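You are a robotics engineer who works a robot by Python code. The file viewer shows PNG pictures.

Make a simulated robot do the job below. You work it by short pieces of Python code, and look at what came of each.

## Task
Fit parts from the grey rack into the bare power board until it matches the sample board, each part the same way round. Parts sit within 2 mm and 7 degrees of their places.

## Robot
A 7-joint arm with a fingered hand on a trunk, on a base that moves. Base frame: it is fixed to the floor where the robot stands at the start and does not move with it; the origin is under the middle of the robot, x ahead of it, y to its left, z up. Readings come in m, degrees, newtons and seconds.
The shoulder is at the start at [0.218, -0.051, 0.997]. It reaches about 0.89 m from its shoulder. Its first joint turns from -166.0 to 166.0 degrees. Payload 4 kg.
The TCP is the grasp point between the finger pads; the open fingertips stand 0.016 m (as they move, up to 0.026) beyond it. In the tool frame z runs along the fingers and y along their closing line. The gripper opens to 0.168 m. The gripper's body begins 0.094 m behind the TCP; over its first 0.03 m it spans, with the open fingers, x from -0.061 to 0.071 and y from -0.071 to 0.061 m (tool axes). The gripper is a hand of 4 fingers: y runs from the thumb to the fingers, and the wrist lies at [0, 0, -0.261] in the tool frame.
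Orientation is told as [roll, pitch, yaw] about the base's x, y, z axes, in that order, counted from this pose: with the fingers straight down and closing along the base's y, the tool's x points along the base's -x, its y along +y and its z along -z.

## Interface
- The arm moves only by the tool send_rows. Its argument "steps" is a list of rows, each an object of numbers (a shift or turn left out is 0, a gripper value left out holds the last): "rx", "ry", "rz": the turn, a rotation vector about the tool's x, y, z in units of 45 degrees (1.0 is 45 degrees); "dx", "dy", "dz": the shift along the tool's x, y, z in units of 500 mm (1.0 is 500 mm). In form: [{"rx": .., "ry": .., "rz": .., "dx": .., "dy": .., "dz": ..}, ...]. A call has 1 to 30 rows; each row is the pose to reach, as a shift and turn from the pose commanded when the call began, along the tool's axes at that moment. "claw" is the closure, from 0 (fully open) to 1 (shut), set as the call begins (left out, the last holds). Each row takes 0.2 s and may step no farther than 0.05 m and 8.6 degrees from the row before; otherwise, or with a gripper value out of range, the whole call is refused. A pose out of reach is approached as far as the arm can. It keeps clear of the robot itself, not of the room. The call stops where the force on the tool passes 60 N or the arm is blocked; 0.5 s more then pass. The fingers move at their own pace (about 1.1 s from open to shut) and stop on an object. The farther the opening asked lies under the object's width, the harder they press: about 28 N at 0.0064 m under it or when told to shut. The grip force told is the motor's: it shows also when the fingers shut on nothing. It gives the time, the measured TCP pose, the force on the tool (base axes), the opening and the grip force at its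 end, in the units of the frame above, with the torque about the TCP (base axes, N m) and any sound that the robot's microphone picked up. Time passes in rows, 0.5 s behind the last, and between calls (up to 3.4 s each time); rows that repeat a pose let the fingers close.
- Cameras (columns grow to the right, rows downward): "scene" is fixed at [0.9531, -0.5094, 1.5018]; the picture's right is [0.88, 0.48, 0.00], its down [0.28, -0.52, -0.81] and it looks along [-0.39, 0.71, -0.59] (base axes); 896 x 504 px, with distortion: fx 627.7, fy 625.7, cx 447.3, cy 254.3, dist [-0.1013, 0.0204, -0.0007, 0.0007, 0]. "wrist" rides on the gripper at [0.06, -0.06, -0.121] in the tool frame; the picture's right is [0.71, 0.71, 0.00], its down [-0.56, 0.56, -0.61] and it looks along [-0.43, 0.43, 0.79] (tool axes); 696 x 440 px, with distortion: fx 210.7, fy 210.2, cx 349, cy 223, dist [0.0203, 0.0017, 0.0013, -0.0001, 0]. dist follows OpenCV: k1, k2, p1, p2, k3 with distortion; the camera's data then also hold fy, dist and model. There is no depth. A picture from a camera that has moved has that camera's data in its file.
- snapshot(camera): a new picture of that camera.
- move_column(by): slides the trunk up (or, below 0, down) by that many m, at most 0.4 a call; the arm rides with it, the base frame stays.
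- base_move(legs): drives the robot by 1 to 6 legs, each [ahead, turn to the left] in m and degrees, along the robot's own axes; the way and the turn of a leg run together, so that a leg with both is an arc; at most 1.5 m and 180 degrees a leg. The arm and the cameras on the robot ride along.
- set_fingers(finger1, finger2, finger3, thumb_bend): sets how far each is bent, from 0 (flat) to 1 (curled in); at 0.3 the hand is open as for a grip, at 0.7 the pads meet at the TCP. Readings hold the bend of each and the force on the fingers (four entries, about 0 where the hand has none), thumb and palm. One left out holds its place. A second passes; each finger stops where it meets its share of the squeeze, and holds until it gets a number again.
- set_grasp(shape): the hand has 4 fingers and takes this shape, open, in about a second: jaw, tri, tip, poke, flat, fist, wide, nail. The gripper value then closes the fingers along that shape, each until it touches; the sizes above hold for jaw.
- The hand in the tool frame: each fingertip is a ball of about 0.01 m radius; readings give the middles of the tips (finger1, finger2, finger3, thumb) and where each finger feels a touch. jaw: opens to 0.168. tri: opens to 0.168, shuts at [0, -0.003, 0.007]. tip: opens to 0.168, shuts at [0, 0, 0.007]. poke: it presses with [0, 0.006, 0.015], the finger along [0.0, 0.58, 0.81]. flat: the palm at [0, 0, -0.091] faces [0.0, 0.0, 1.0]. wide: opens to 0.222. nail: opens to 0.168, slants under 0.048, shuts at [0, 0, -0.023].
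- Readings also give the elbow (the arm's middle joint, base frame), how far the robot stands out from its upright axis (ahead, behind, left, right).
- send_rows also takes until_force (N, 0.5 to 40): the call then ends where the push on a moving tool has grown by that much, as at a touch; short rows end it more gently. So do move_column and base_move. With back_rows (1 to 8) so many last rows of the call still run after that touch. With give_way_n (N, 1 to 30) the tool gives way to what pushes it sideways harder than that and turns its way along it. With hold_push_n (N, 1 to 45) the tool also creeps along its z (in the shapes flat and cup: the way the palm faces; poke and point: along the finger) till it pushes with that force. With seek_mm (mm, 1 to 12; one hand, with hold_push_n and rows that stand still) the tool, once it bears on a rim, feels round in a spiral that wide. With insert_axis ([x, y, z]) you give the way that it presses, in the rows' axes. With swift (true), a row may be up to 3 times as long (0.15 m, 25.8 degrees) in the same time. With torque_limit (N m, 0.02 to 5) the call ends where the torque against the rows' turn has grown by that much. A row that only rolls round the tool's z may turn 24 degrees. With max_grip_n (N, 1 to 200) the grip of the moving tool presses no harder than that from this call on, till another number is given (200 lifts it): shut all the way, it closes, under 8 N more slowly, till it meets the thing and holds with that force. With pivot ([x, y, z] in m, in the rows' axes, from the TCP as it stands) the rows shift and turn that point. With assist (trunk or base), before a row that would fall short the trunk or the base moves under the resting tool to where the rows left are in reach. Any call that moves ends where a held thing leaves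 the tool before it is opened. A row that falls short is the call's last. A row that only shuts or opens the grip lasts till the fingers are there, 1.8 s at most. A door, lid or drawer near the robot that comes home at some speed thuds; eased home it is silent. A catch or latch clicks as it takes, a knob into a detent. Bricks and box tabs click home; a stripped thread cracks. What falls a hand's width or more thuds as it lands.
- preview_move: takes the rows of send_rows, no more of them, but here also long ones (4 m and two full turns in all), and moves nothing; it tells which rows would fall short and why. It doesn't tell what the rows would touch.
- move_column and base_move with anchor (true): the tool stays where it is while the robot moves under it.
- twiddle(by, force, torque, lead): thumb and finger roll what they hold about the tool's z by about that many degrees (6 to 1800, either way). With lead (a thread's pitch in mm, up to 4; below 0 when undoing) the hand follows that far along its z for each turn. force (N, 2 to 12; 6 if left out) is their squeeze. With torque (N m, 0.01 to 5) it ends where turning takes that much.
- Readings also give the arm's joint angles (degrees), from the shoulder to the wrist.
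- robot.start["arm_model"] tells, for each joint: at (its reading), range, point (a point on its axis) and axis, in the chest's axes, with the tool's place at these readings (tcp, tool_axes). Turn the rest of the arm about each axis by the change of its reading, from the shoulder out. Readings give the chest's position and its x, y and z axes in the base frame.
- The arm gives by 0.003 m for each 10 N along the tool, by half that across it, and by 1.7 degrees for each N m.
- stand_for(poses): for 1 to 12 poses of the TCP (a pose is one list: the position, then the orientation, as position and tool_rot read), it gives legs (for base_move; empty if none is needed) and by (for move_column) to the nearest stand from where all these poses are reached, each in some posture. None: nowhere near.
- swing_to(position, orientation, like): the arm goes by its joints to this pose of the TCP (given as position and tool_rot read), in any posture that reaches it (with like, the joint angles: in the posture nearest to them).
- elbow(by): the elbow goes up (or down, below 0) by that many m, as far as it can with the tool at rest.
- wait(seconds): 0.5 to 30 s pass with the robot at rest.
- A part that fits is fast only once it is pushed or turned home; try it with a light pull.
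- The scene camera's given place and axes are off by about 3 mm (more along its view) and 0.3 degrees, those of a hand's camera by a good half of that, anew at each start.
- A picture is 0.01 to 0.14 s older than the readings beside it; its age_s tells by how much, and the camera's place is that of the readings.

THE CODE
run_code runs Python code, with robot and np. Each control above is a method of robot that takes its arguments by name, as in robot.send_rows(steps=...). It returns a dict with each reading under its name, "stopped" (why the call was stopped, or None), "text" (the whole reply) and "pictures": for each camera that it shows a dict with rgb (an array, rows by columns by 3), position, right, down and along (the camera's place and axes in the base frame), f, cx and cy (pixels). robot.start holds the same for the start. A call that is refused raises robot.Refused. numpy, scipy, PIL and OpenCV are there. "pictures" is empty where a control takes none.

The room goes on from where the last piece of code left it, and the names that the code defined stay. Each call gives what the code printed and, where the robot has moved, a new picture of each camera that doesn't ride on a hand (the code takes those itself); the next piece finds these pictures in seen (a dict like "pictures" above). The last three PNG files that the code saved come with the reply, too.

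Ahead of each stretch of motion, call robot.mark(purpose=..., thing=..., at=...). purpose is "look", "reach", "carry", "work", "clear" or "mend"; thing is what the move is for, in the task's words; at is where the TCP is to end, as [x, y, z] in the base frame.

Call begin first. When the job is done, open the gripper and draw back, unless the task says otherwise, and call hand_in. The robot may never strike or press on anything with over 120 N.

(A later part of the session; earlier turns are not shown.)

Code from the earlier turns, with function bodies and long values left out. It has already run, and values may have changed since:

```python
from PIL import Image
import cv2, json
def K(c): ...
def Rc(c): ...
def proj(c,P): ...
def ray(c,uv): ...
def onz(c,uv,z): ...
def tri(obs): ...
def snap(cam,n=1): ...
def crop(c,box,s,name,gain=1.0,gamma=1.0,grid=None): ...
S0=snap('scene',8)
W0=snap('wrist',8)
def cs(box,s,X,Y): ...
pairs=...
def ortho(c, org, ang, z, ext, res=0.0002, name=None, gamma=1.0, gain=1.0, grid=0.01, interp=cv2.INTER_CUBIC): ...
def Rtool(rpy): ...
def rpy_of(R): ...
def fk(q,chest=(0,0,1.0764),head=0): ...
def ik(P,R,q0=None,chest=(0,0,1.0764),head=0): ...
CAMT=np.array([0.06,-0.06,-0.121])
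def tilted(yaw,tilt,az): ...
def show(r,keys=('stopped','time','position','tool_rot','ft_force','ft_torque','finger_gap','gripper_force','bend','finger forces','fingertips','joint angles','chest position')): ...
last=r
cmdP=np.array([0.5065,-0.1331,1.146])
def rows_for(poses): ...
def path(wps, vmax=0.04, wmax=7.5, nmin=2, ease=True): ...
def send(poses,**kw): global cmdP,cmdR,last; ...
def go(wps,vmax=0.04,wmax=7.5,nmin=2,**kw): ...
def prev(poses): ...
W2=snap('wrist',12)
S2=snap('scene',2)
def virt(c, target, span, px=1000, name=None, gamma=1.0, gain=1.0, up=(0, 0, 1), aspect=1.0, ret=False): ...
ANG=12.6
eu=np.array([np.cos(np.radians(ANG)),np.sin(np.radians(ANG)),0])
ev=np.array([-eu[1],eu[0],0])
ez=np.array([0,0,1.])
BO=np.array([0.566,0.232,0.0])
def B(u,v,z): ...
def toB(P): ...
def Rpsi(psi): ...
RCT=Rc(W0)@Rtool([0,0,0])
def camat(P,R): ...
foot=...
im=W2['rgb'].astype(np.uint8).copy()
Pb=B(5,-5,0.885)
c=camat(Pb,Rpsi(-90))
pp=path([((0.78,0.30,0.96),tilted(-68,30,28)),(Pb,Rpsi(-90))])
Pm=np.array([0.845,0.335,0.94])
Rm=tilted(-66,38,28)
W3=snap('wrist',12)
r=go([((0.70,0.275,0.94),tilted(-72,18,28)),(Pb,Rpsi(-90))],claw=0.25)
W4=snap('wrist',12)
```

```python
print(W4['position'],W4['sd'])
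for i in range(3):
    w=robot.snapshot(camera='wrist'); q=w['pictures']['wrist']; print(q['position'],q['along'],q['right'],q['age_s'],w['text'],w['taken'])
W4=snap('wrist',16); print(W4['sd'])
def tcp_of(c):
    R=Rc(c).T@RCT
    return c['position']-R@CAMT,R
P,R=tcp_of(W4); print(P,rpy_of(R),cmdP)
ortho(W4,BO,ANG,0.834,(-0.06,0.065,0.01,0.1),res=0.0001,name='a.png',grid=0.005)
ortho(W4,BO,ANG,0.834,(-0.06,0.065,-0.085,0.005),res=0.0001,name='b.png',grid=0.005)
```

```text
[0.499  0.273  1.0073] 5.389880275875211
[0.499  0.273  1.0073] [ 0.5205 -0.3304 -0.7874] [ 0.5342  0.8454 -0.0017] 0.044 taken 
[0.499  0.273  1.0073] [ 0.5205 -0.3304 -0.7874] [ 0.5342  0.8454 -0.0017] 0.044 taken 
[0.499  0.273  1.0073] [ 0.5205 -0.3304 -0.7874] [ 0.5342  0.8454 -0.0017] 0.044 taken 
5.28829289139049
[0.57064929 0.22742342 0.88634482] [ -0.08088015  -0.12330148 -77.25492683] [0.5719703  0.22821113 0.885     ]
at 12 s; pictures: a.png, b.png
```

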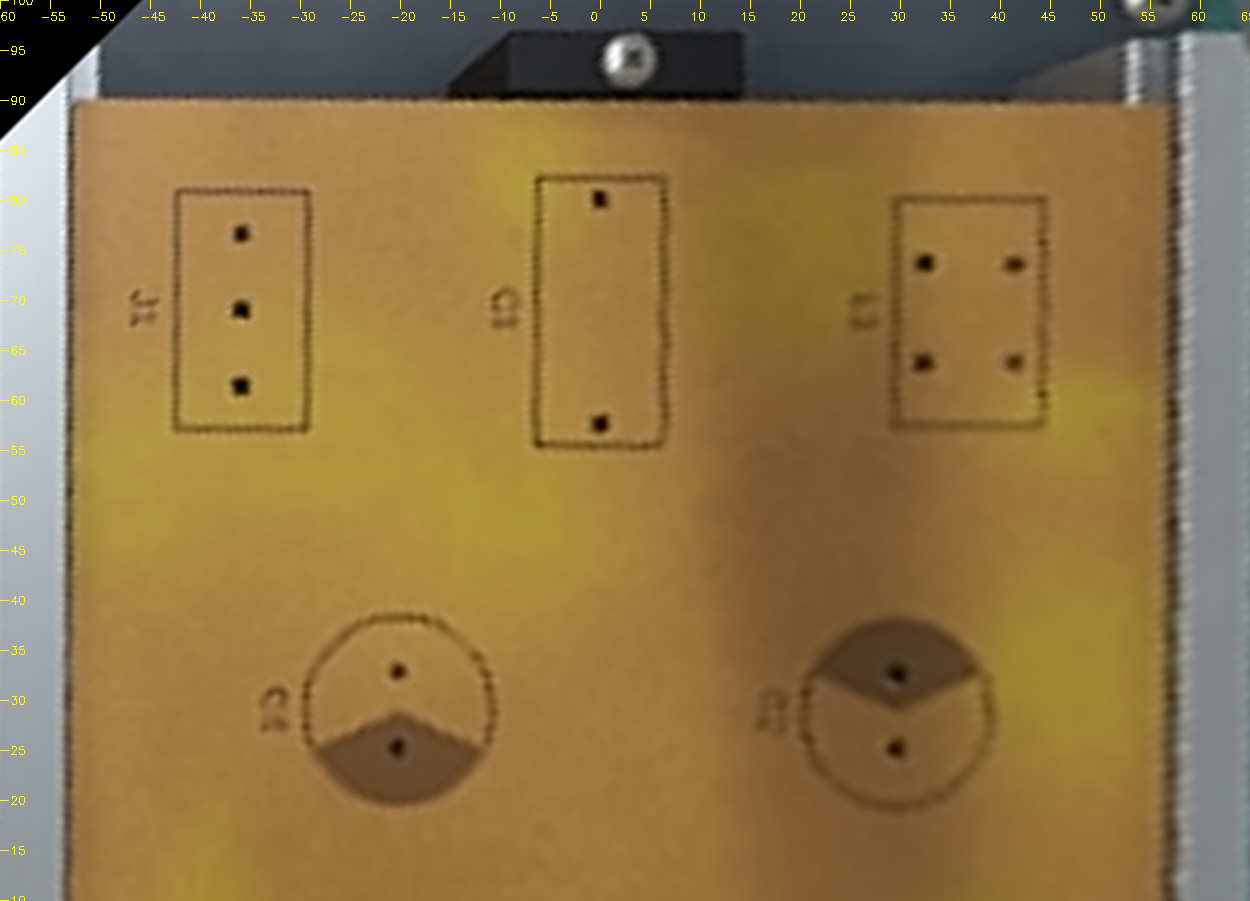

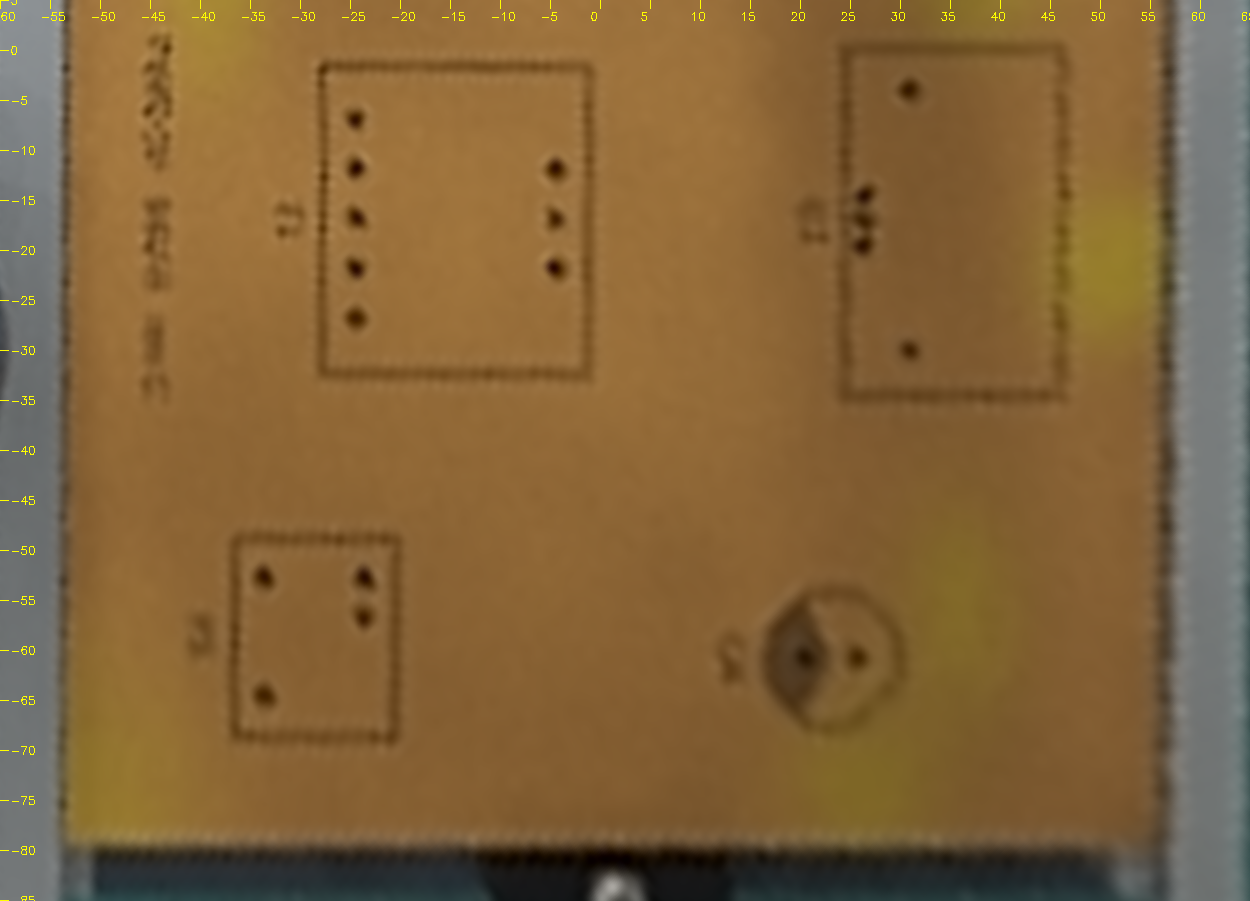

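```python
HOLES=dict(green=[(-38,64+d) for d in(-7.62,0,7.62)],red=[(-2,64+d) for d in(-11.25,11.25)],choke=[(35+a,64+b) for a in(-4.5,4.5) for b in(-5,5)],
 c1=[(-22,24+d) for d in(-3.75,3.75)],c2=[(28,24+d) for d in(-3.75,3.75)],trafo=[(-26,-22+d) for d in(-10,-5,0,5,10)]+[(-6,-22+d) for d in(-5,0,5)],
 sink=[(24.8,-22+d) for d in(-2.54,0,2.54)]+[(29.2,-35),(29.2,-9)],relay=[(-35,-70),(-35,-58),(-25,-58),(-25,-62)],blue=[(19.5,-66),(24.5,-66)])
def blob(c,uv,rad=2.2,it=3):
    g=c['rgb'][...,0].astype(np.float32)
    x,y=uv
    for _ in range(it):
        xi,yi=int(round(x)),int(round(y)); n=5
        if xi<n or yi<n or xi>=g.shape[1]-n or yi>=g.shape[0]-n: return None,0
        p=g[yi-n:yi+n+1,xi-n:xi+n+1];X,Y=np.meshgrid(np.arange(xi-n,xi+n+1),np.arange(yi-n,yi+n+1))
        d=np.hypot(X-x,Y-y);bg=np.median(p[(d>rad)&(d<rad+1.5)])
        w=np.clip(bg*0.93-p,0,None)*np.clip(rad+0.5-d,0,1)
        if w.sum()<1e-3: return None,0
        x,y=(w*X).sum()/w.sum(),(w*Y).sum()/w.sum()
    return np.array([x,y]),w.max()/bg
meas={}
for k,hs in HOLES.items():
    for i,(u,v_) in enumerate(hs):
        uv=proj(W4,B(u+2+0.003*v_,v_+5-0.003*u,0.834))[0]
        b,s=blob(W4,uv,rad=1.2 if (k=='sink' and i<3) else (1.6 if v_<0 else 2.5))
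        m=toB(onz(W4,b,0.834)[0]); meas[(k,i)]=b
        print(k,i,(u,v_),(m[:2]-[2,5]).round(2),round(s,2))
TC=dict(W0);TC.update(position=CAMT,right=RCT[0],down=RCT[1],along=RCT[2])
for nm,uv in (('gap42',(252,172)),('gap124',(193,146)),('gap168',(203,151))):
    d=ray(TC,uv)[0]
    for x in (0.011,0.013): print(nm,(CAMT+d*(x-CAMT[0])/d[0]).round(4))
for k,(a,b) in pairs.items():
    print(k,toB(tri([(S0,a),(W0,b)])[0]).round(4))
```

```text
green 0 (-38, 56.38) [-37.96  56.42] 0.88
green 1 (-38, 64) [-37.89  64.04] 0.83
green 2 (-38, 71.62) [-37.87  71.66] 0.73
red 0 (-2, 52.75) [-2.02 52.62] 0.74
red 1 (-2, 75.25) [-2.05 75.11] 0.76
choke 0 (30.5, 59) [30.15 58.73] 0.6
choke 1 (30.5, 69) [30.35 68.7 ] 0.71
choke 2 (39.5, 59) [39.47 58.76] 0.46
choke 3 (39.5, 69) [39.47 68.6 ] 0.5
c1 0 (-22, 20.25) [-22.28  20.26] 0.54
c1 1 (-22, 27.75) [-22.25  27.86] 0.57
c2 0 (28, 20.25) [27.66 20.13] 0.58
c2 1 (28, 27.75) [27.71 27.67] 0.62
trafo 0 (-26, -32) [-26.43 -31.79] 0.39
trafo 1 (-26, -27) [-26.48 -26.79] 0.62
trafo 2 (-26, -22) [-26.42 -21.78] 0.58
trafo 3 (-26, -17) [-26.47 -16.76] 0.59
trafo 4 (-26, -12) [-26.5  -11.85] 0.57
trafo 5 (-6, -27) [ -6.38 -26.78] 0.63
trafo 6 (-6, -22) [ -6.55 -21.89] 0.48
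trafo 7 (-6, -17) [ -6.45 -16.97] 0.54
sink 0 (24.8, -24.54) [ 24.29 -24.45] 0.52
sink 1 (24.8, -22) [ 24.32 -22.04] 0.3
sink 2 (24.8, -19.46) [ 24.46 -19.49] 0.57
sink 3 (29.2, -35) [ 28.95 -35.02] 0.43
sink 4 (29.2, -9) [28.96 -9.04] 0.4
relay 0 (-35, -70) [-35.57 -69.59] 0.35
relay 1 (-35, -58) [-35.67 -57.79] 0.49
relay 2 (-25, -58) [-25.59 -57.89] 0.58
relay 3 (-25, -62) [-25.67 -61.57] 0.45
blue 0 (19.5, -66) [ 18.5  -65.79] 0.43
blue 1 (24.5, -66) [ 23.57 -65.74] 0.38
gap42 [ 0.011  -0.0618 -0.0474]
gap42 [ 0.013  -0.0617 -0.0504]
gap124 [ 0.011  -0.0785 -0.0549]
gap124 [ 0.013  -0.0777 -0.0576]
gap168 [ 0.011  -0.0759 -0.0541]
gap168 [ 0.013  -0.0753 -0.0568]
scr1 [-69.0048 -95.3478   0.81  ]
scr2 [ 66.1154 -98.1509   0.8122]
stop [ -0.9244 -83.3231   0.8359]
pcbc1 [-53.6626 -79.1635   0.8339]
pcbc2 [ 52.5237 -80.4555   0.8357]
cap3 [ 20.8771 -58.8336   0.8329]
capA [ -58.0479 -192.0878    0.843 ]
purple [  -6.4503 -192.025     0.8333]
capB [  96.9323 -245.0035    0.8444]
blue [  -6.4146 -296.1462    0.8334]
red [  44.9383 -296.2141    0.8346]
white [ -58.0398 -243.1986    0.8268]
trafo [  45.3269 -244.4673    0.8382]
sink [ -58.0336 -293.9402    0.8458]
green [  44.1674 -191.6731    0.8321]
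choke [  -6.866  -244.0493    0.8364]
label [ 104.5019 -296.8019    0.8134]
rc1 [ -87.394  -325.4449    0.8051]
rc2 [ -87.6327 -159.062     0.8047]
at 12 s; pictures: none, as the robot has not moved
```

```python
rack=dict(capA=(-58,-192,31),purple=(-6.5,-192,21),green=(44.5,-192,20),relay=(-58,-244,15),choke=(-6.5,-244,24),trafo=(45,-244,26),capB=(97,-244,31),sink=(-58,-296,34),blue=(-6.5,-296,21),red=(45,-296,22))
ims=[]
for Pr,psi in [(B(15,-265,0.885),-90),(B(20,-245,0.885),-45)]:
    im=W4['rgb'].astype(np.uint8).copy(); c=camat(Pr,Rpsi(psi))
    for k,(u,v_,h) in rack.items():
        a,b=proj(c,[B(u,v_,0.812),B(u,v_,0.812+h/1000)]).astype(int); cv2.line(im,tuple(map(int,a)),tuple(map(int,b)),(255,0,0),3); cv2.putText(im,k,tuple(map(int,a)),0,0.4,(255,255,0))
    cv2.polylines(im,[proj(c,[B(-87,-325,.81),B(120,-325,.81),B(120,-159,.81),B(-87,-159,.81)]).astype(np.int32)],True,(255,0,255))
    ims.append(im)
Image.fromarray(np.hstack(ims)).save('a.png')
```

```text
at 12 s; pictures: a.png
```

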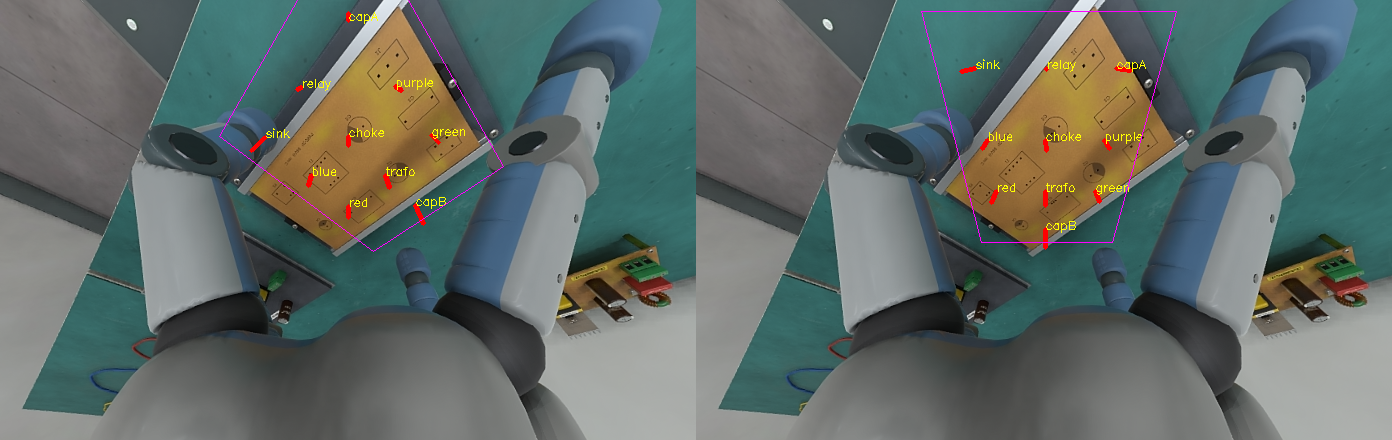

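```python
import itertools
# part shapes in their board orientation, about the grip centre: ('b',cu,cv,hu,hv,z0,z1) or ('c',cu,cv,r,z0,z1)
SH=dict(green=[('b',0,0,5.8,11.3,0,19)],red=[('b',0,0,5.5,13,0,21)],choke=[('b',0,0,6.5,10,0,3),('b',0,0,5,11.5,8,20),('b',0,0,5,7,3,25)],
 c1=[('c',0,0,8.2,0,31)],c2=[('c',0,0,8.2,0,31)],trafo=[('b',0,0,12,13,0,4),('b',0,0,11,10.5,4,21),('b',0,0,4.5,15,4,27)],
 sink=[('b',0,0,7.5,16,0,35),('b',-10,0,2.5,5,3,14)],relay=[('b',0,0,7.7,9.5,0,15.5)],blue=[('c',0,0,6,0,21)],purple=[('c',0,0,5.5,0,21)])
GH=dict(green=14,red=16,choke=15,c1=25,c2=25,trafo=None,sink=28,relay=12,blue=16)
WID=dict(green=(11.6,22.6),red=(11,26),choke=(9,23),c1=(16.4,16.4),c2=(16.4,16.4),trafo=(22,30),sink=(15,32),relay=(15.4,19),blue=(12,12))
BP=dict(green=(-36,69),red=(0,69),choke=(37,69),c1=(-20,29),c2=(30,29),trafo=(-14.5,-17),sink=(37.5,-17),relay=(-28.6,-59),blue=(23,-61))
def sdf(shs,pos,rot,z0,X):
    a=np.radians(rot);d=X[:,:2]-np.array(pos);l=np.c_[d[:,0]*np.cos(a)+d[:,1]*np.sin(a),-d[:,0]*np.sin(a)+d[:,1]*np.cos(a),X[:,2]-z0];o=np.full(len(X),1e3)
    for s in shs:
        dz=np.abs(l[:,2]-(s[-1]+s[-2])/2)-(s[-1]-s[-2])/2
        q=np.c_[np.abs(l[:,0]-s[1])-s[3],np.abs(l[:,1]-s[2])-s[4],dz] if s[0]=='b' else np.c_[np.hypot(l[:,0]-s[1],l[:,1]-s[2])-s[3],dz]
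        o=np.minimum(o,np.linalg.norm(np.maximum(q,0),axis=1)+np.minimum(q.max(1),0))
    return o
def fingers(pos,z,ang,gap):
    # ang: direction of the closing line in the u,v frame; returns sphere centres and radii (mm)
    a=np.radians(ang);e=np.array([np.cos(a),np.sin(a),0]);n=np.array([-e[1],e[0],0]);c=np.array([pos[0],pos[1],z]);X=[];Rr=[]
    for sg in(1,-1):
        for t in np.linspace(0,60,21):
            X.append(c+sg*e*(gap/2+10+t*np.sin(np.radians(34)))+ez*t*np.cos(np.radians(34)));Rr.append(10.5 if t<3 else 12)
            X.append(c+sg*n*(124-t*0.66)+ez*(20+t*0.75));Rr.append(12)
    return np.array(X),np.array(Rr)
FIX=[('b',-57,5,4,92,0,37),('b',61,5,4,92,0,37),('b',2,5,55,85,0,34),('b',2,-83,12,4,0,36),('b',2,94,12,4,0,36)]
def plan(assign):
    RK={k:rack[assign.get(k,k)][:2] for k in list(BP)+['purple']}
    RR=dict(green=180,red=90,choke=90,c1=0,c2=0,trafo=90,sink=90,relay=180,blue=0,purple=0)
    opts={}
    for k in BP:
        angs=[(a,a+90) for a in range(0,180,15)] if k in('c1','c2','blue') else [(0,RR[k]),(90,RR[k]+90)]
        for ab,ar in angs:
            gh=GH[k] or (15 if ab==0 else 22); w=WID[k][0 if ab==0 else 1]+5
            Xr,Rr=fingers(RK[k],812+gh,ar,w);Xb,Rb=fingers(BP[k],834+gh,ab,w)
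            X=np.vstack([Xr,Xb]);R_=np.r_[Rr,Rb]
            d=dict(fix=min((sdf(FIX,(0,0),0,800,Xr)-Rr).min(),(sdf(FIX[:2]+FIX[3:],(0,0),0,800,Xb)-Rb).min(),(sdf(SH['purple'],RK['purple'],0,812,X)-R_).min()))
            for j in BP:
                if j!=k: d[j]=((sdf(SH[j],RK[j],RR[j],812,X)-R_).min(),(sdf(SH[j],BP[j],0,834,X)-R_).min())
            opts[(k,ab)]=d
    names=list(BP);best={frozenset():(99,0,[])}
    for n in range(9):
        nxt={}
        for S,(m,sm,seq) in best.items():
            for (k,ab),d in opts.items():
                if k in S: continue
                cl=min([d['fix']]+[d[j][1] if j in S else d[j][0] for j in names if j!=k])
                cand=(min(m,cl),sm-np.exp(-cl/2),seq+[(k,ab,round(float(cl),1))]);T=S|{k}
                if T not in nxt or cand[1]>nxt[T][1]: nxt[T]=cand
        best=nxt
    return list(best.values())[0],opts
for asg in (dict(c1='capA',c2='capB'),dict(c1='capB',c2='capA')):
    b,opts=plan(asg);print(asg,b)
    for (k,ab),d in opts.items():
        if ab in(0,90): print('  ',k,ab,'fix',round(d['fix'],1),'rack',{j:round(float(x[0]),1) for j,x in d.items() if j!='fix' and x[0]<3},'board',{j:round(float(x[1]),1) for j,x in d.items() if j!='fix' and x[1]<3})
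```

```text
{'c1': 'capA', 'c2': 'capB'} (np.float64(-0.5682327856518885), np.float64(-2.5566905234653134), [('green', 0, 0.0), ('relay', 0, -0.6), ('blue', 150, 10.6), ('red', 90, 3.5), ('trafo', 0, 7.7), ('choke', 90, 12.7), ('c1', 0, 14.7), ('c2', 30, 8.3), ('sink', 0, 9.3)])
   green 0 fix 0.0 rack {} board {'red': -5.8}
   green 90 fix 9.7 rack {'c1': -0.0, 'trafo': -1.6} board {'c1': -3.6}
   red 0 fix 15.1 rack {'sink': -7.6} board {'green': -3.6, 'choke': -5.4}
   red 90 fix 3.5 rack {'blue': 1.8} board {'c1': 0.2}
   choke 0 fix 1.9 rack {'c2': -0.1} board {'red': -3.3}
   choke 90 fix 12.7 rack {'trafo': -8.2} board {'c2': -11.0}
   c1 0 fix 14.7 rack {} board {'c2': 2.2}
   c1 90 fix 8.0 rack {} board {'green': 2.7, 'trafo': -4.4}
   c2 0 fix 12.4 rack {} board {'c1': 2.2}
   c2 90 fix 24.3 rack {'trafo': 0.5} board {'choke': -2.1, 'sink': -9.4}
   trafo 0 fix 7.7 rack {'green': 0.1} board {'sink': -5.6}
   trafo 90 fix 27.0 rack {'choke': -0.5, 'c2': -3.4} board {'c1': -7.2, 'relay': -0.5}
   sink 0 fix 14.5 rack {} board {}
   sink 90 fix 21.2 rack {} board {'c2': -4.2}
   relay 0 fix -0.6 rack {'choke': -0.1} board {'green': 1.1}
   relay 90 fix 10.4 rack {'c1': -4.5, 'trafo': -4.2, 'sink': -6.1} board {'trafo': -7.7}
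   blue 0 fix 8.8 rack {} board {'choke': 2.2}
   blue 90 fix 6.1 rack {'red': 1.8, 'sink': -8.3} board {'sink': -5.0}
{'c1': 'capB', 'c2': 'capA'} (np.float64(-0.5682327856518885), np.float64(-2.3528977739455), [('blue', 150, 10.6), ('trafo', 0, 0.1), ('sink', 0, 9.3), ('red', 0, 11.3), ('relay', 0, -0.6), ('choke', 90, 12.7), ('c2', 15, 12.6), ('green', 90, 9.7), ('c1', 150, 7.5)])
   green 0 fix 0.0 rack {} board {'red': -5.8}
   green 90 fix 9.7 rack {'c2': -0.0, 'trafo': -1.6} board {'c1': -3.6}
   red 0 fix 15.1 rack {'sink': -7.6} board {'green': -3.6, 'choke': -5.4}
   red 90 fix 3.5 rack {'blue': 1.8} board {'c1': 0.2}
   choke 0 fix 1.9 rack {'c1': -0.1} board {'red': -3.3}
   choke 90 fix 12.7 rack {'trafo': -8.2} board {'c2': -11.0}
   c1 0 fix 14.7 rack {} board {'c2': 2.2}
   c1 90 fix 29.1 rack {'trafo': 0.5} board {'green': 2.7, 'trafo': -4.4}
   c2 0 fix 12.4 rack {} board {'c1': 2.2}
   c2 90 fix 8.0 rack {} board {'choke': -2.1, 'sink': -9.4}
   trafo 0 fix 7.7 rack {'green': 0.1} board {'sink': -5.6}
   trafo 90 fix 27.0 rack {'choke': -0.5, 'c1': -3.4} board {'c1': -7.2, 'relay': -0.5}
   sink 0 fix 14.5 rack {} board {}
   sink 90 fix 21.2 rack {} board {'c2': -4.2}
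   relay 0 fix -0.6 rack {'choke': -0.1} board {'green': 1.1}
   relay 90 fix 10.4 rack {'c2': -4.5, 'trafo': -4.2, 'sink': -6.1} board {'trafo': -7.7}
   blue 0 fix 8.8 rack {} board {'choke': 2.2}
   blue 90 fix 6.1 rack {'red': 1.8, 'sink': -8.3} board {'sink': -5.0}
at 12 s; pictures: none, as the robot has not moved
```

```python
Pr=B(15,-245,0.885)
robot.mark(purpose='reach',thing='blue capacitor in the grey rack',at=[float(x) for x in B(-6.5,-296,0.835)])
r=go([(Pr,Rpsi(-45))]); show(r); print(Pr)
W5=snap('wrist',16); S5=snap('scene',4)
P,R=tcp_of(W5); print(P,rpy_of(R))
crop(W5,(0,0,696,440),2,'c.png')
ortho(W5,B(0,-244,0),ANG,0.812,(-0.1,0.14,-0.1,0.1),name='b.png',gamma=0.7)
```

```text
{'stopped': None, 'time': 14.5, 'position': [0.634, -0.0044, 0.8851], 'tool_rot': [0.0, -0.2, -32.3], 'ft_force': [0.2, -0.9, 0.2], 'ft_torque': [0.04, -0.02, -0.01], 'finger_gap': 0.1245, 'gripper_force': 0.0, 'bend': [0.04, 0.4, 0.04, 0.4], 'finger forces': [0.1, 0.0, 0.0, 0.0, 0.0, 0.0], 'fingertips': [[0.1244, 0.0002, -0.0128], [0.0001, 0.072, 0.0065], [-0.1241, 0.0001, -0.0128], [-0.0006, -0.0715, 0.0073]], 'joint angles': [93.4, -111.2, 59.8, 48.0, 0.2, 72.0, -40.1], 'chest position': [0.0791, 0.0017, 1.0986]}
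[ 0.63408385 -0.00382746  0.885     ]
[ 0.63276661 -0.00464312  0.88583039] [ 2.26224540e-02 -1.01701895e-01 -3.22470848e+01]
at 14 s; pictures: scene, c.png, b.png
```

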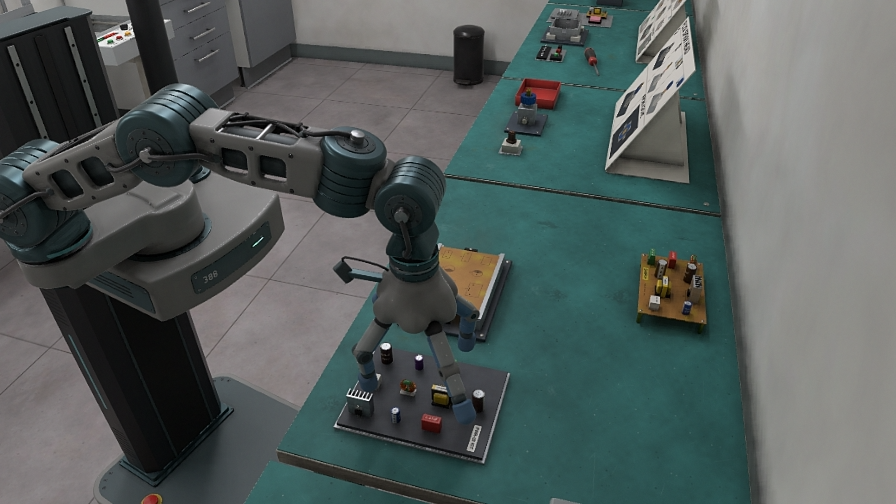

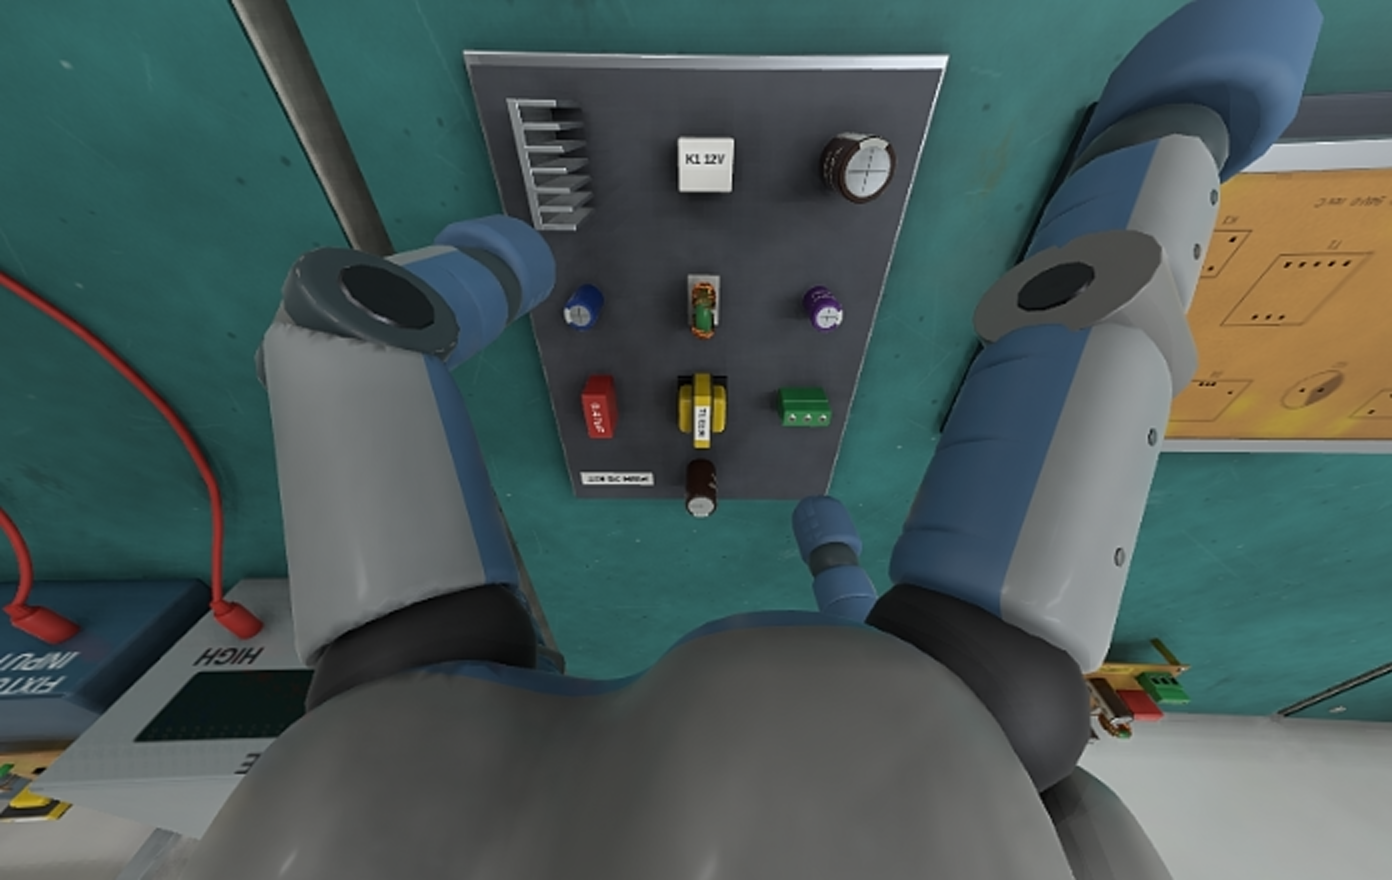

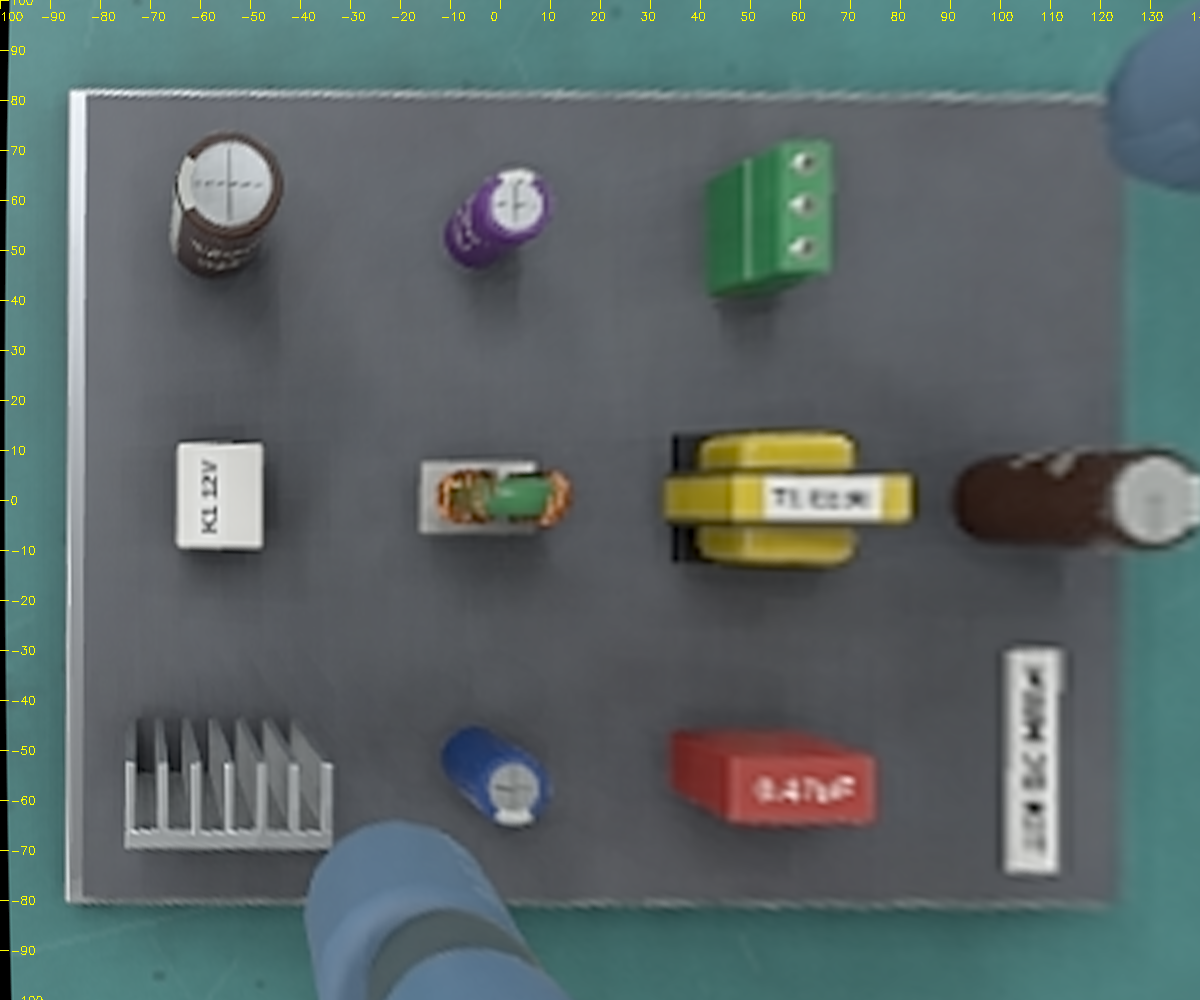

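```python
def claw_for(gap): return float(np.clip(1-gap/0.1675,0,1))
Ph=B(-5.5,-295.5,0.862)
r=go([(B(-3,-287,0.878),Rpsi(-8)),(Ph,Rpsi(0))],claw=claw_for(0.022)); show(r); print(Ph)
W6=snap('wrist',16); S6=snap('scene',4)
P,R=tcp_of(W6); print(P,rpy_of(R))
crop(W6,(0,0,696,440),2,'c.png')
crop(W6,(290,140,410,260),8,'a.png',gamma=0.7,grid=10)
ortho(W6,B(0,-244,0),ANG,0.812,(-0.1,0.14,-0.1,0.1),name='b.png',gamma=0.7)
```

```text
{'stopped': None, 'time': 16.6, 'position': [0.625, -0.0584, 0.8614], 'tool_rot': [0.0, 0.1, 12.7], 'ft_force': [-0.2, 0.6, -0.7], 'ft_torque': [-0.01, -0.04, 0.03], 'finger_gap': 0.0221, 'gripper_force': 0.1, 'bend': [0.08, 0.72, 0.08, 0.66], 'finger forces': [0.0, 0.0, 0.0, 0.1, 0.0, 0.0], 'fingertips': [[0.1211, -0.0001, -0.0106], [-0.0005, 0.0079, 0.0002], [-0.1212, 0.0003, -0.0092], [0.0001, -0.013, 0.003]], 'joint angles': [99.4, -110.9, 60.7, 52.3, -0.2, 67.1, -90.8], 'chest position': [0.0796, -0.001, 1.1049]}
[ 0.62509379 -0.05758319  0.862     ]
[ 0.62489307 -0.05931458  0.86345174] [-6.38502345e-04  2.37422201e-01  1.26671010e+01]
at 17 s; pictures: scene, c.png, a.png, b.png
```

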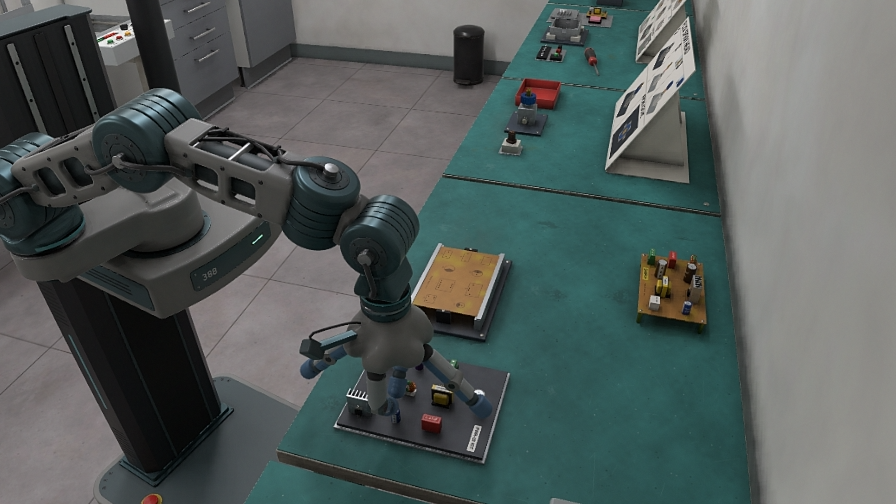

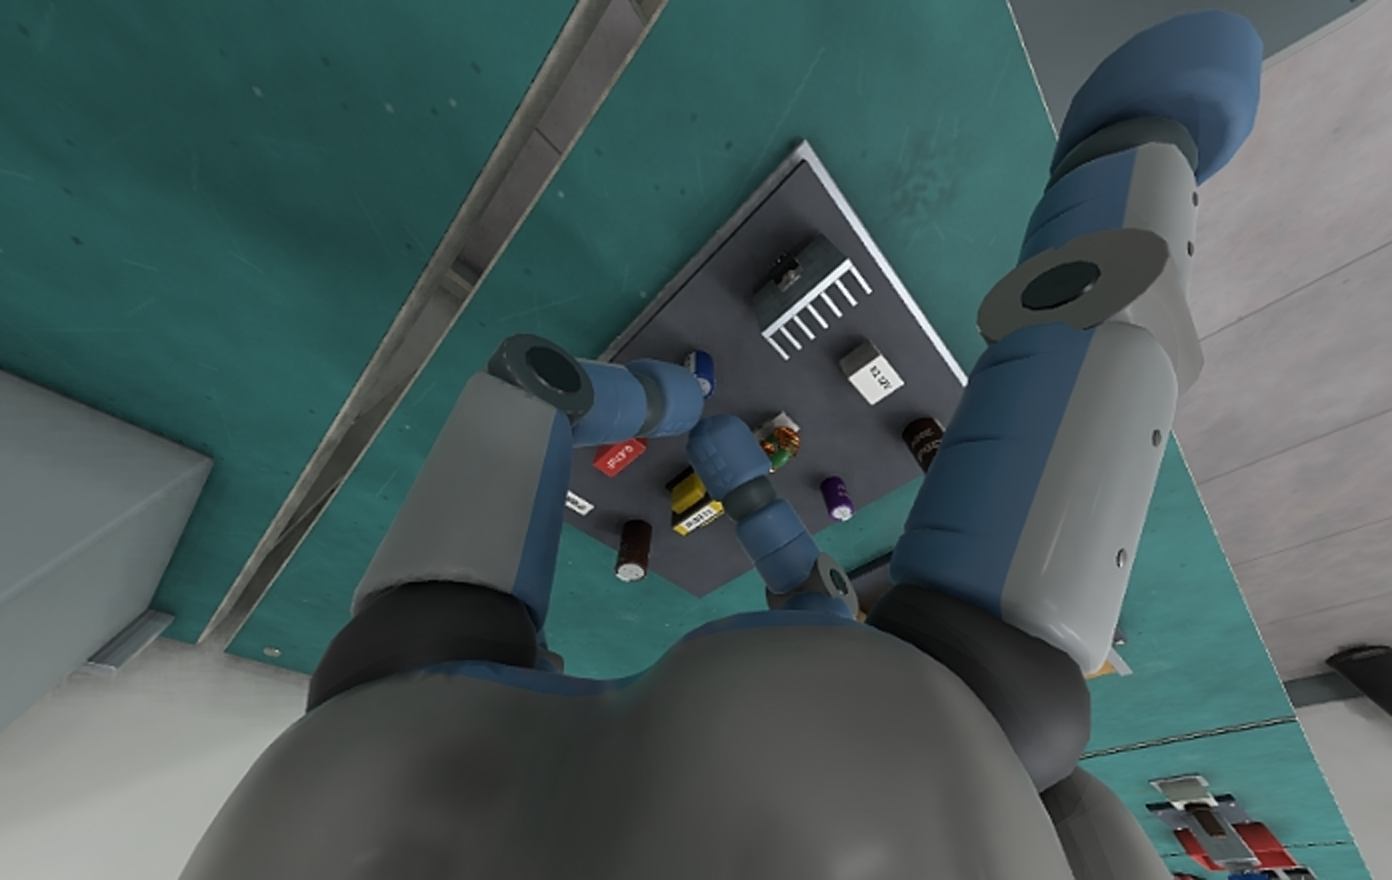

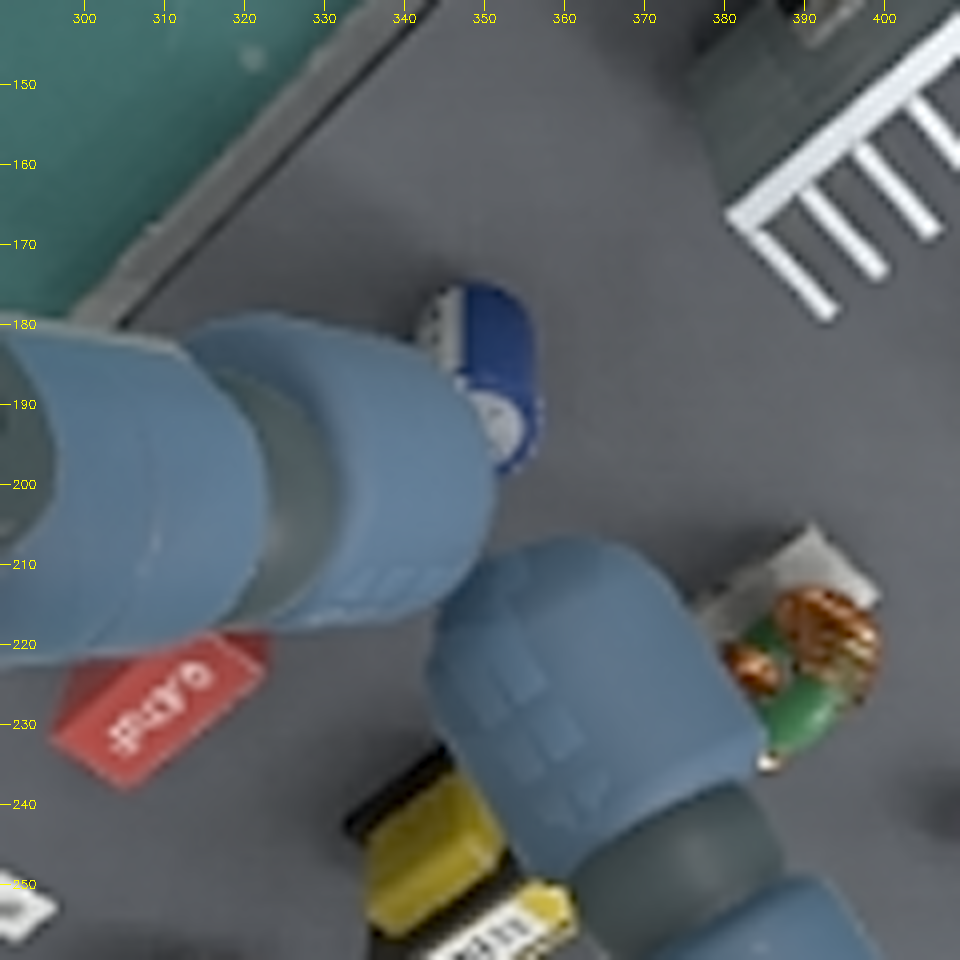

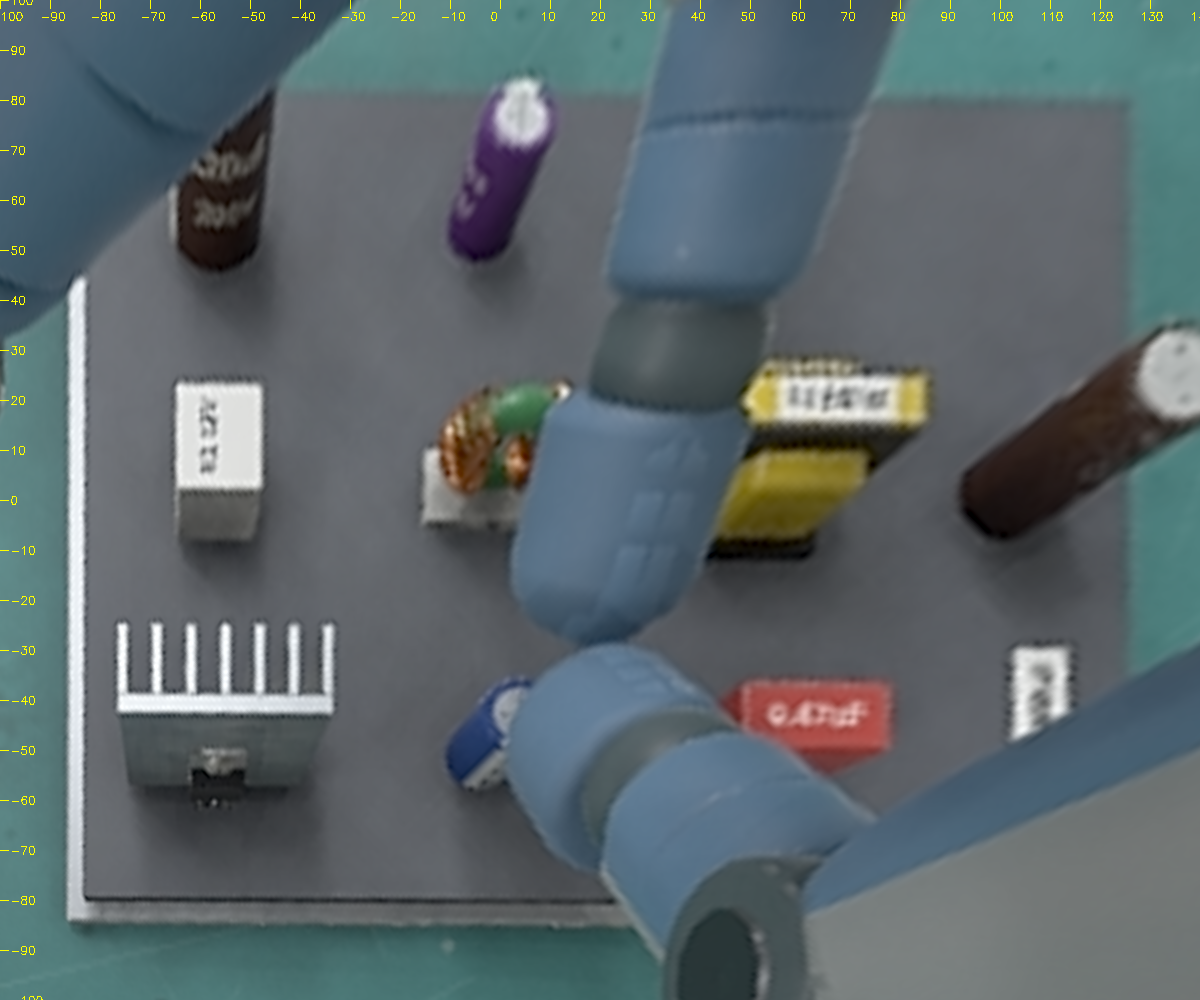

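```python
print(last['text'])
W6b=snap('wrist',8)
print(np.abs(W6b['rgb']-W6['rgb']).mean(),W6b['position'],W6['position'])
crop(W6b,(230,120,470,320),5,'a.png',gamma=0.8,grid=10)
S=snap('scene',4)
crop(S,(290,290,520,470),5,'b.png',gamma=0.7)
```

```text
time: 16.6
position: [0.625, -0.0584, 0.8614]
tool_rot: [0.0, 0.1, 12.7]
ft_force: [-0.2, 0.6, -0.7]
ft_torque: [-0.01, -0.04, 0.03]
finger_gap: 0.0221
gripper_force: 0.1
shape: tip
bend: [0.08, 0.72, 0.08, 0.66]
finger forces: [0.0, 0.0, 0.0, 0.1, 0.0, 0.0]
fingertips: [[0.1211, -0.0001, -0.0106], [-0.0005, 0.0079, 0.0002], [-0.1212, 0.0003, -0.0092], [0.0001, -0.013, 0.003]]
joint angles: [99.4, -110.9, 60.7, 52.3, -0.2, 67.1, -90.8]
elbow: [0.3519, -0.1139, 1.2015]
joints allow a turn about the tool's z of: [260.0, -80.0]
trunk travel left (down, up): [-0.583, 0.007]
robot x, y, heading: [0.0802, 0.0022, 0.1]
stands out: [0.679, 0.255, 0.267, 0.267]
chest position: [0.0796, -0.001, 1.1049]
chest axes: [[1.0, 0.0, 0.0001], [0.0, 1.0, -0.0001], [-0.0001, 0.0001, 1.0]]
4.381889612722048 [ 0.58   -0.1309  0.9847] [ 0.58   -0.1309  0.9847]
at 17 s; pictures: a.png, b.png
```

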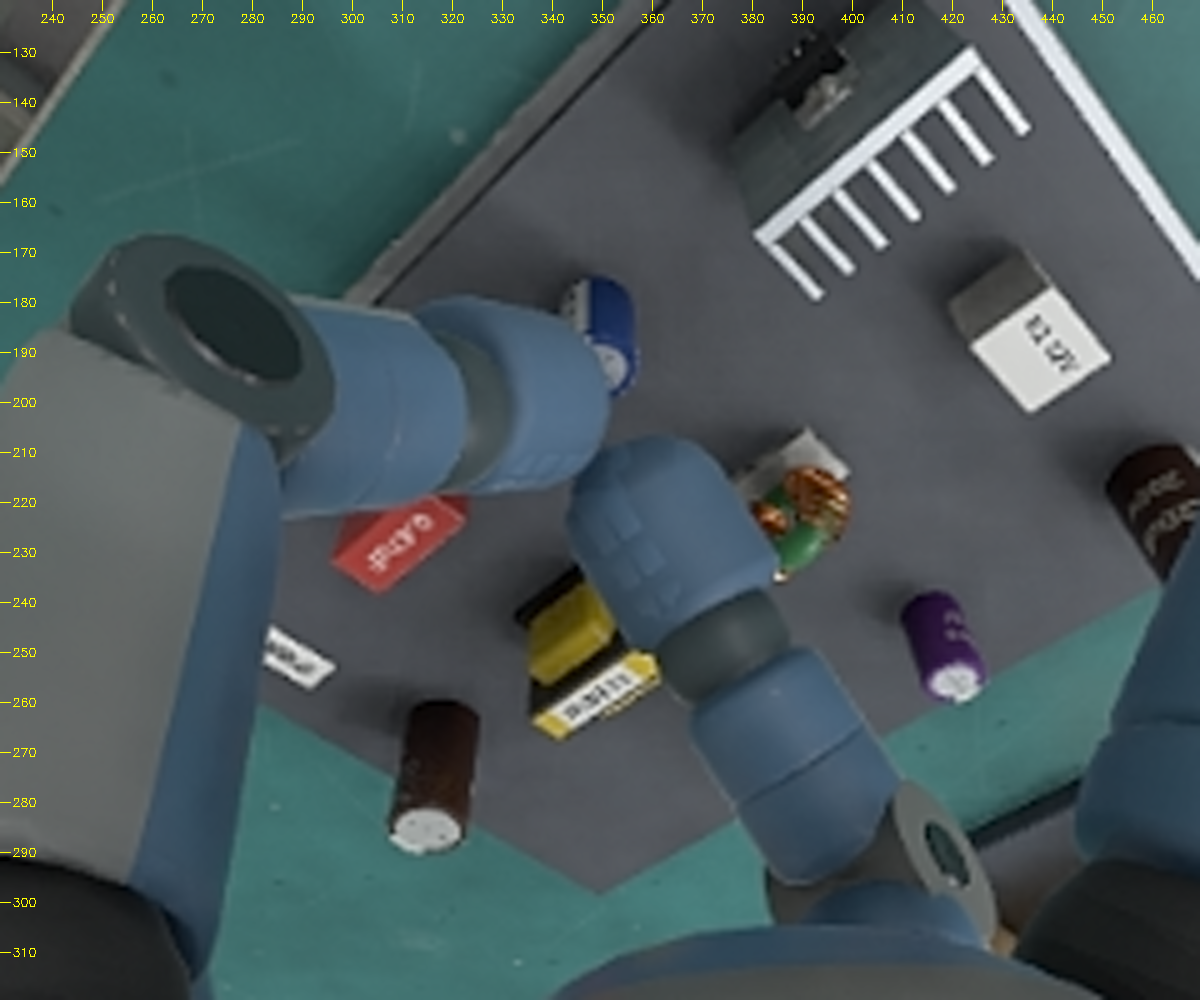

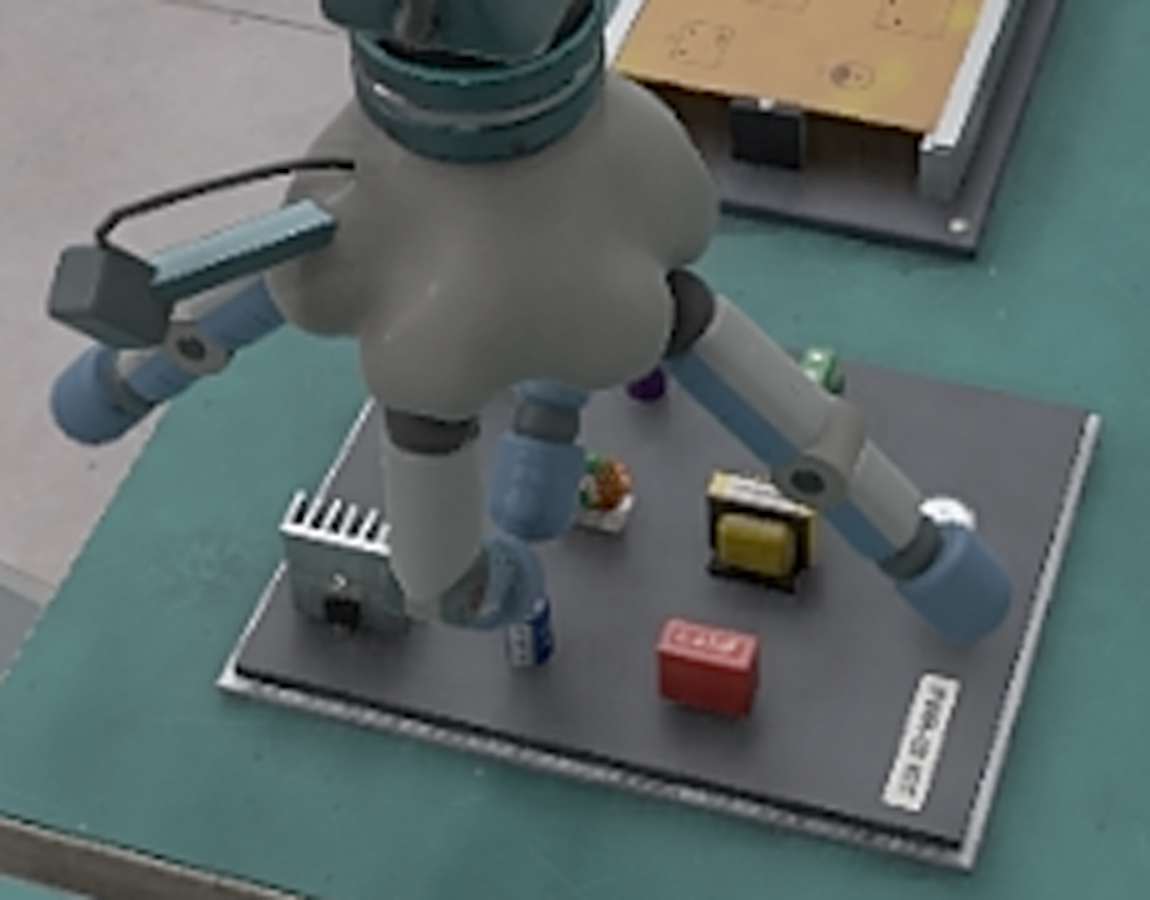

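```python
r=robot.wait(seconds=0.5); show(r)
W7=snap('wrist',8)
print(W7['position'])
crop(W7,(230,120,470,320),4,'a.png',gamma=0.8,grid=10)
```

```text
{'stopped': None, 'time': 17.1, 'position': [0.6249, -0.0588, 0.8616], 'tool_rot': [0.0, 0.1, 12.6], 'ft_force': [0.2, 0.4, -0.2], 'ft_torque': [0.0, 0.02, -0.02], 'finger_gap': 0.0231, 'gripper_force': 0.1, 'bend': [0.05, 0.65, 0.05, 0.65], 'finger forces': [0.0, 0.0, 0.0, 0.1, 0.0, 0.0], 'fingertips': [[0.1244, 0.0003, -0.0122], [0.0001, 0.0198, 0.0062], [-0.1243, -0.0008, -0.0115], [-0.0001, -0.0201, 0.005]], 'joint angles': [99.4, -111.0, 60.6, 52.4, -0.2, 67.1, -90.8], 'chest position': [0.0797, -0.0011, 1.1049]}
[ 0.5798 -0.1312  0.9849]
at 17 s; pictures: scene, a.png
```

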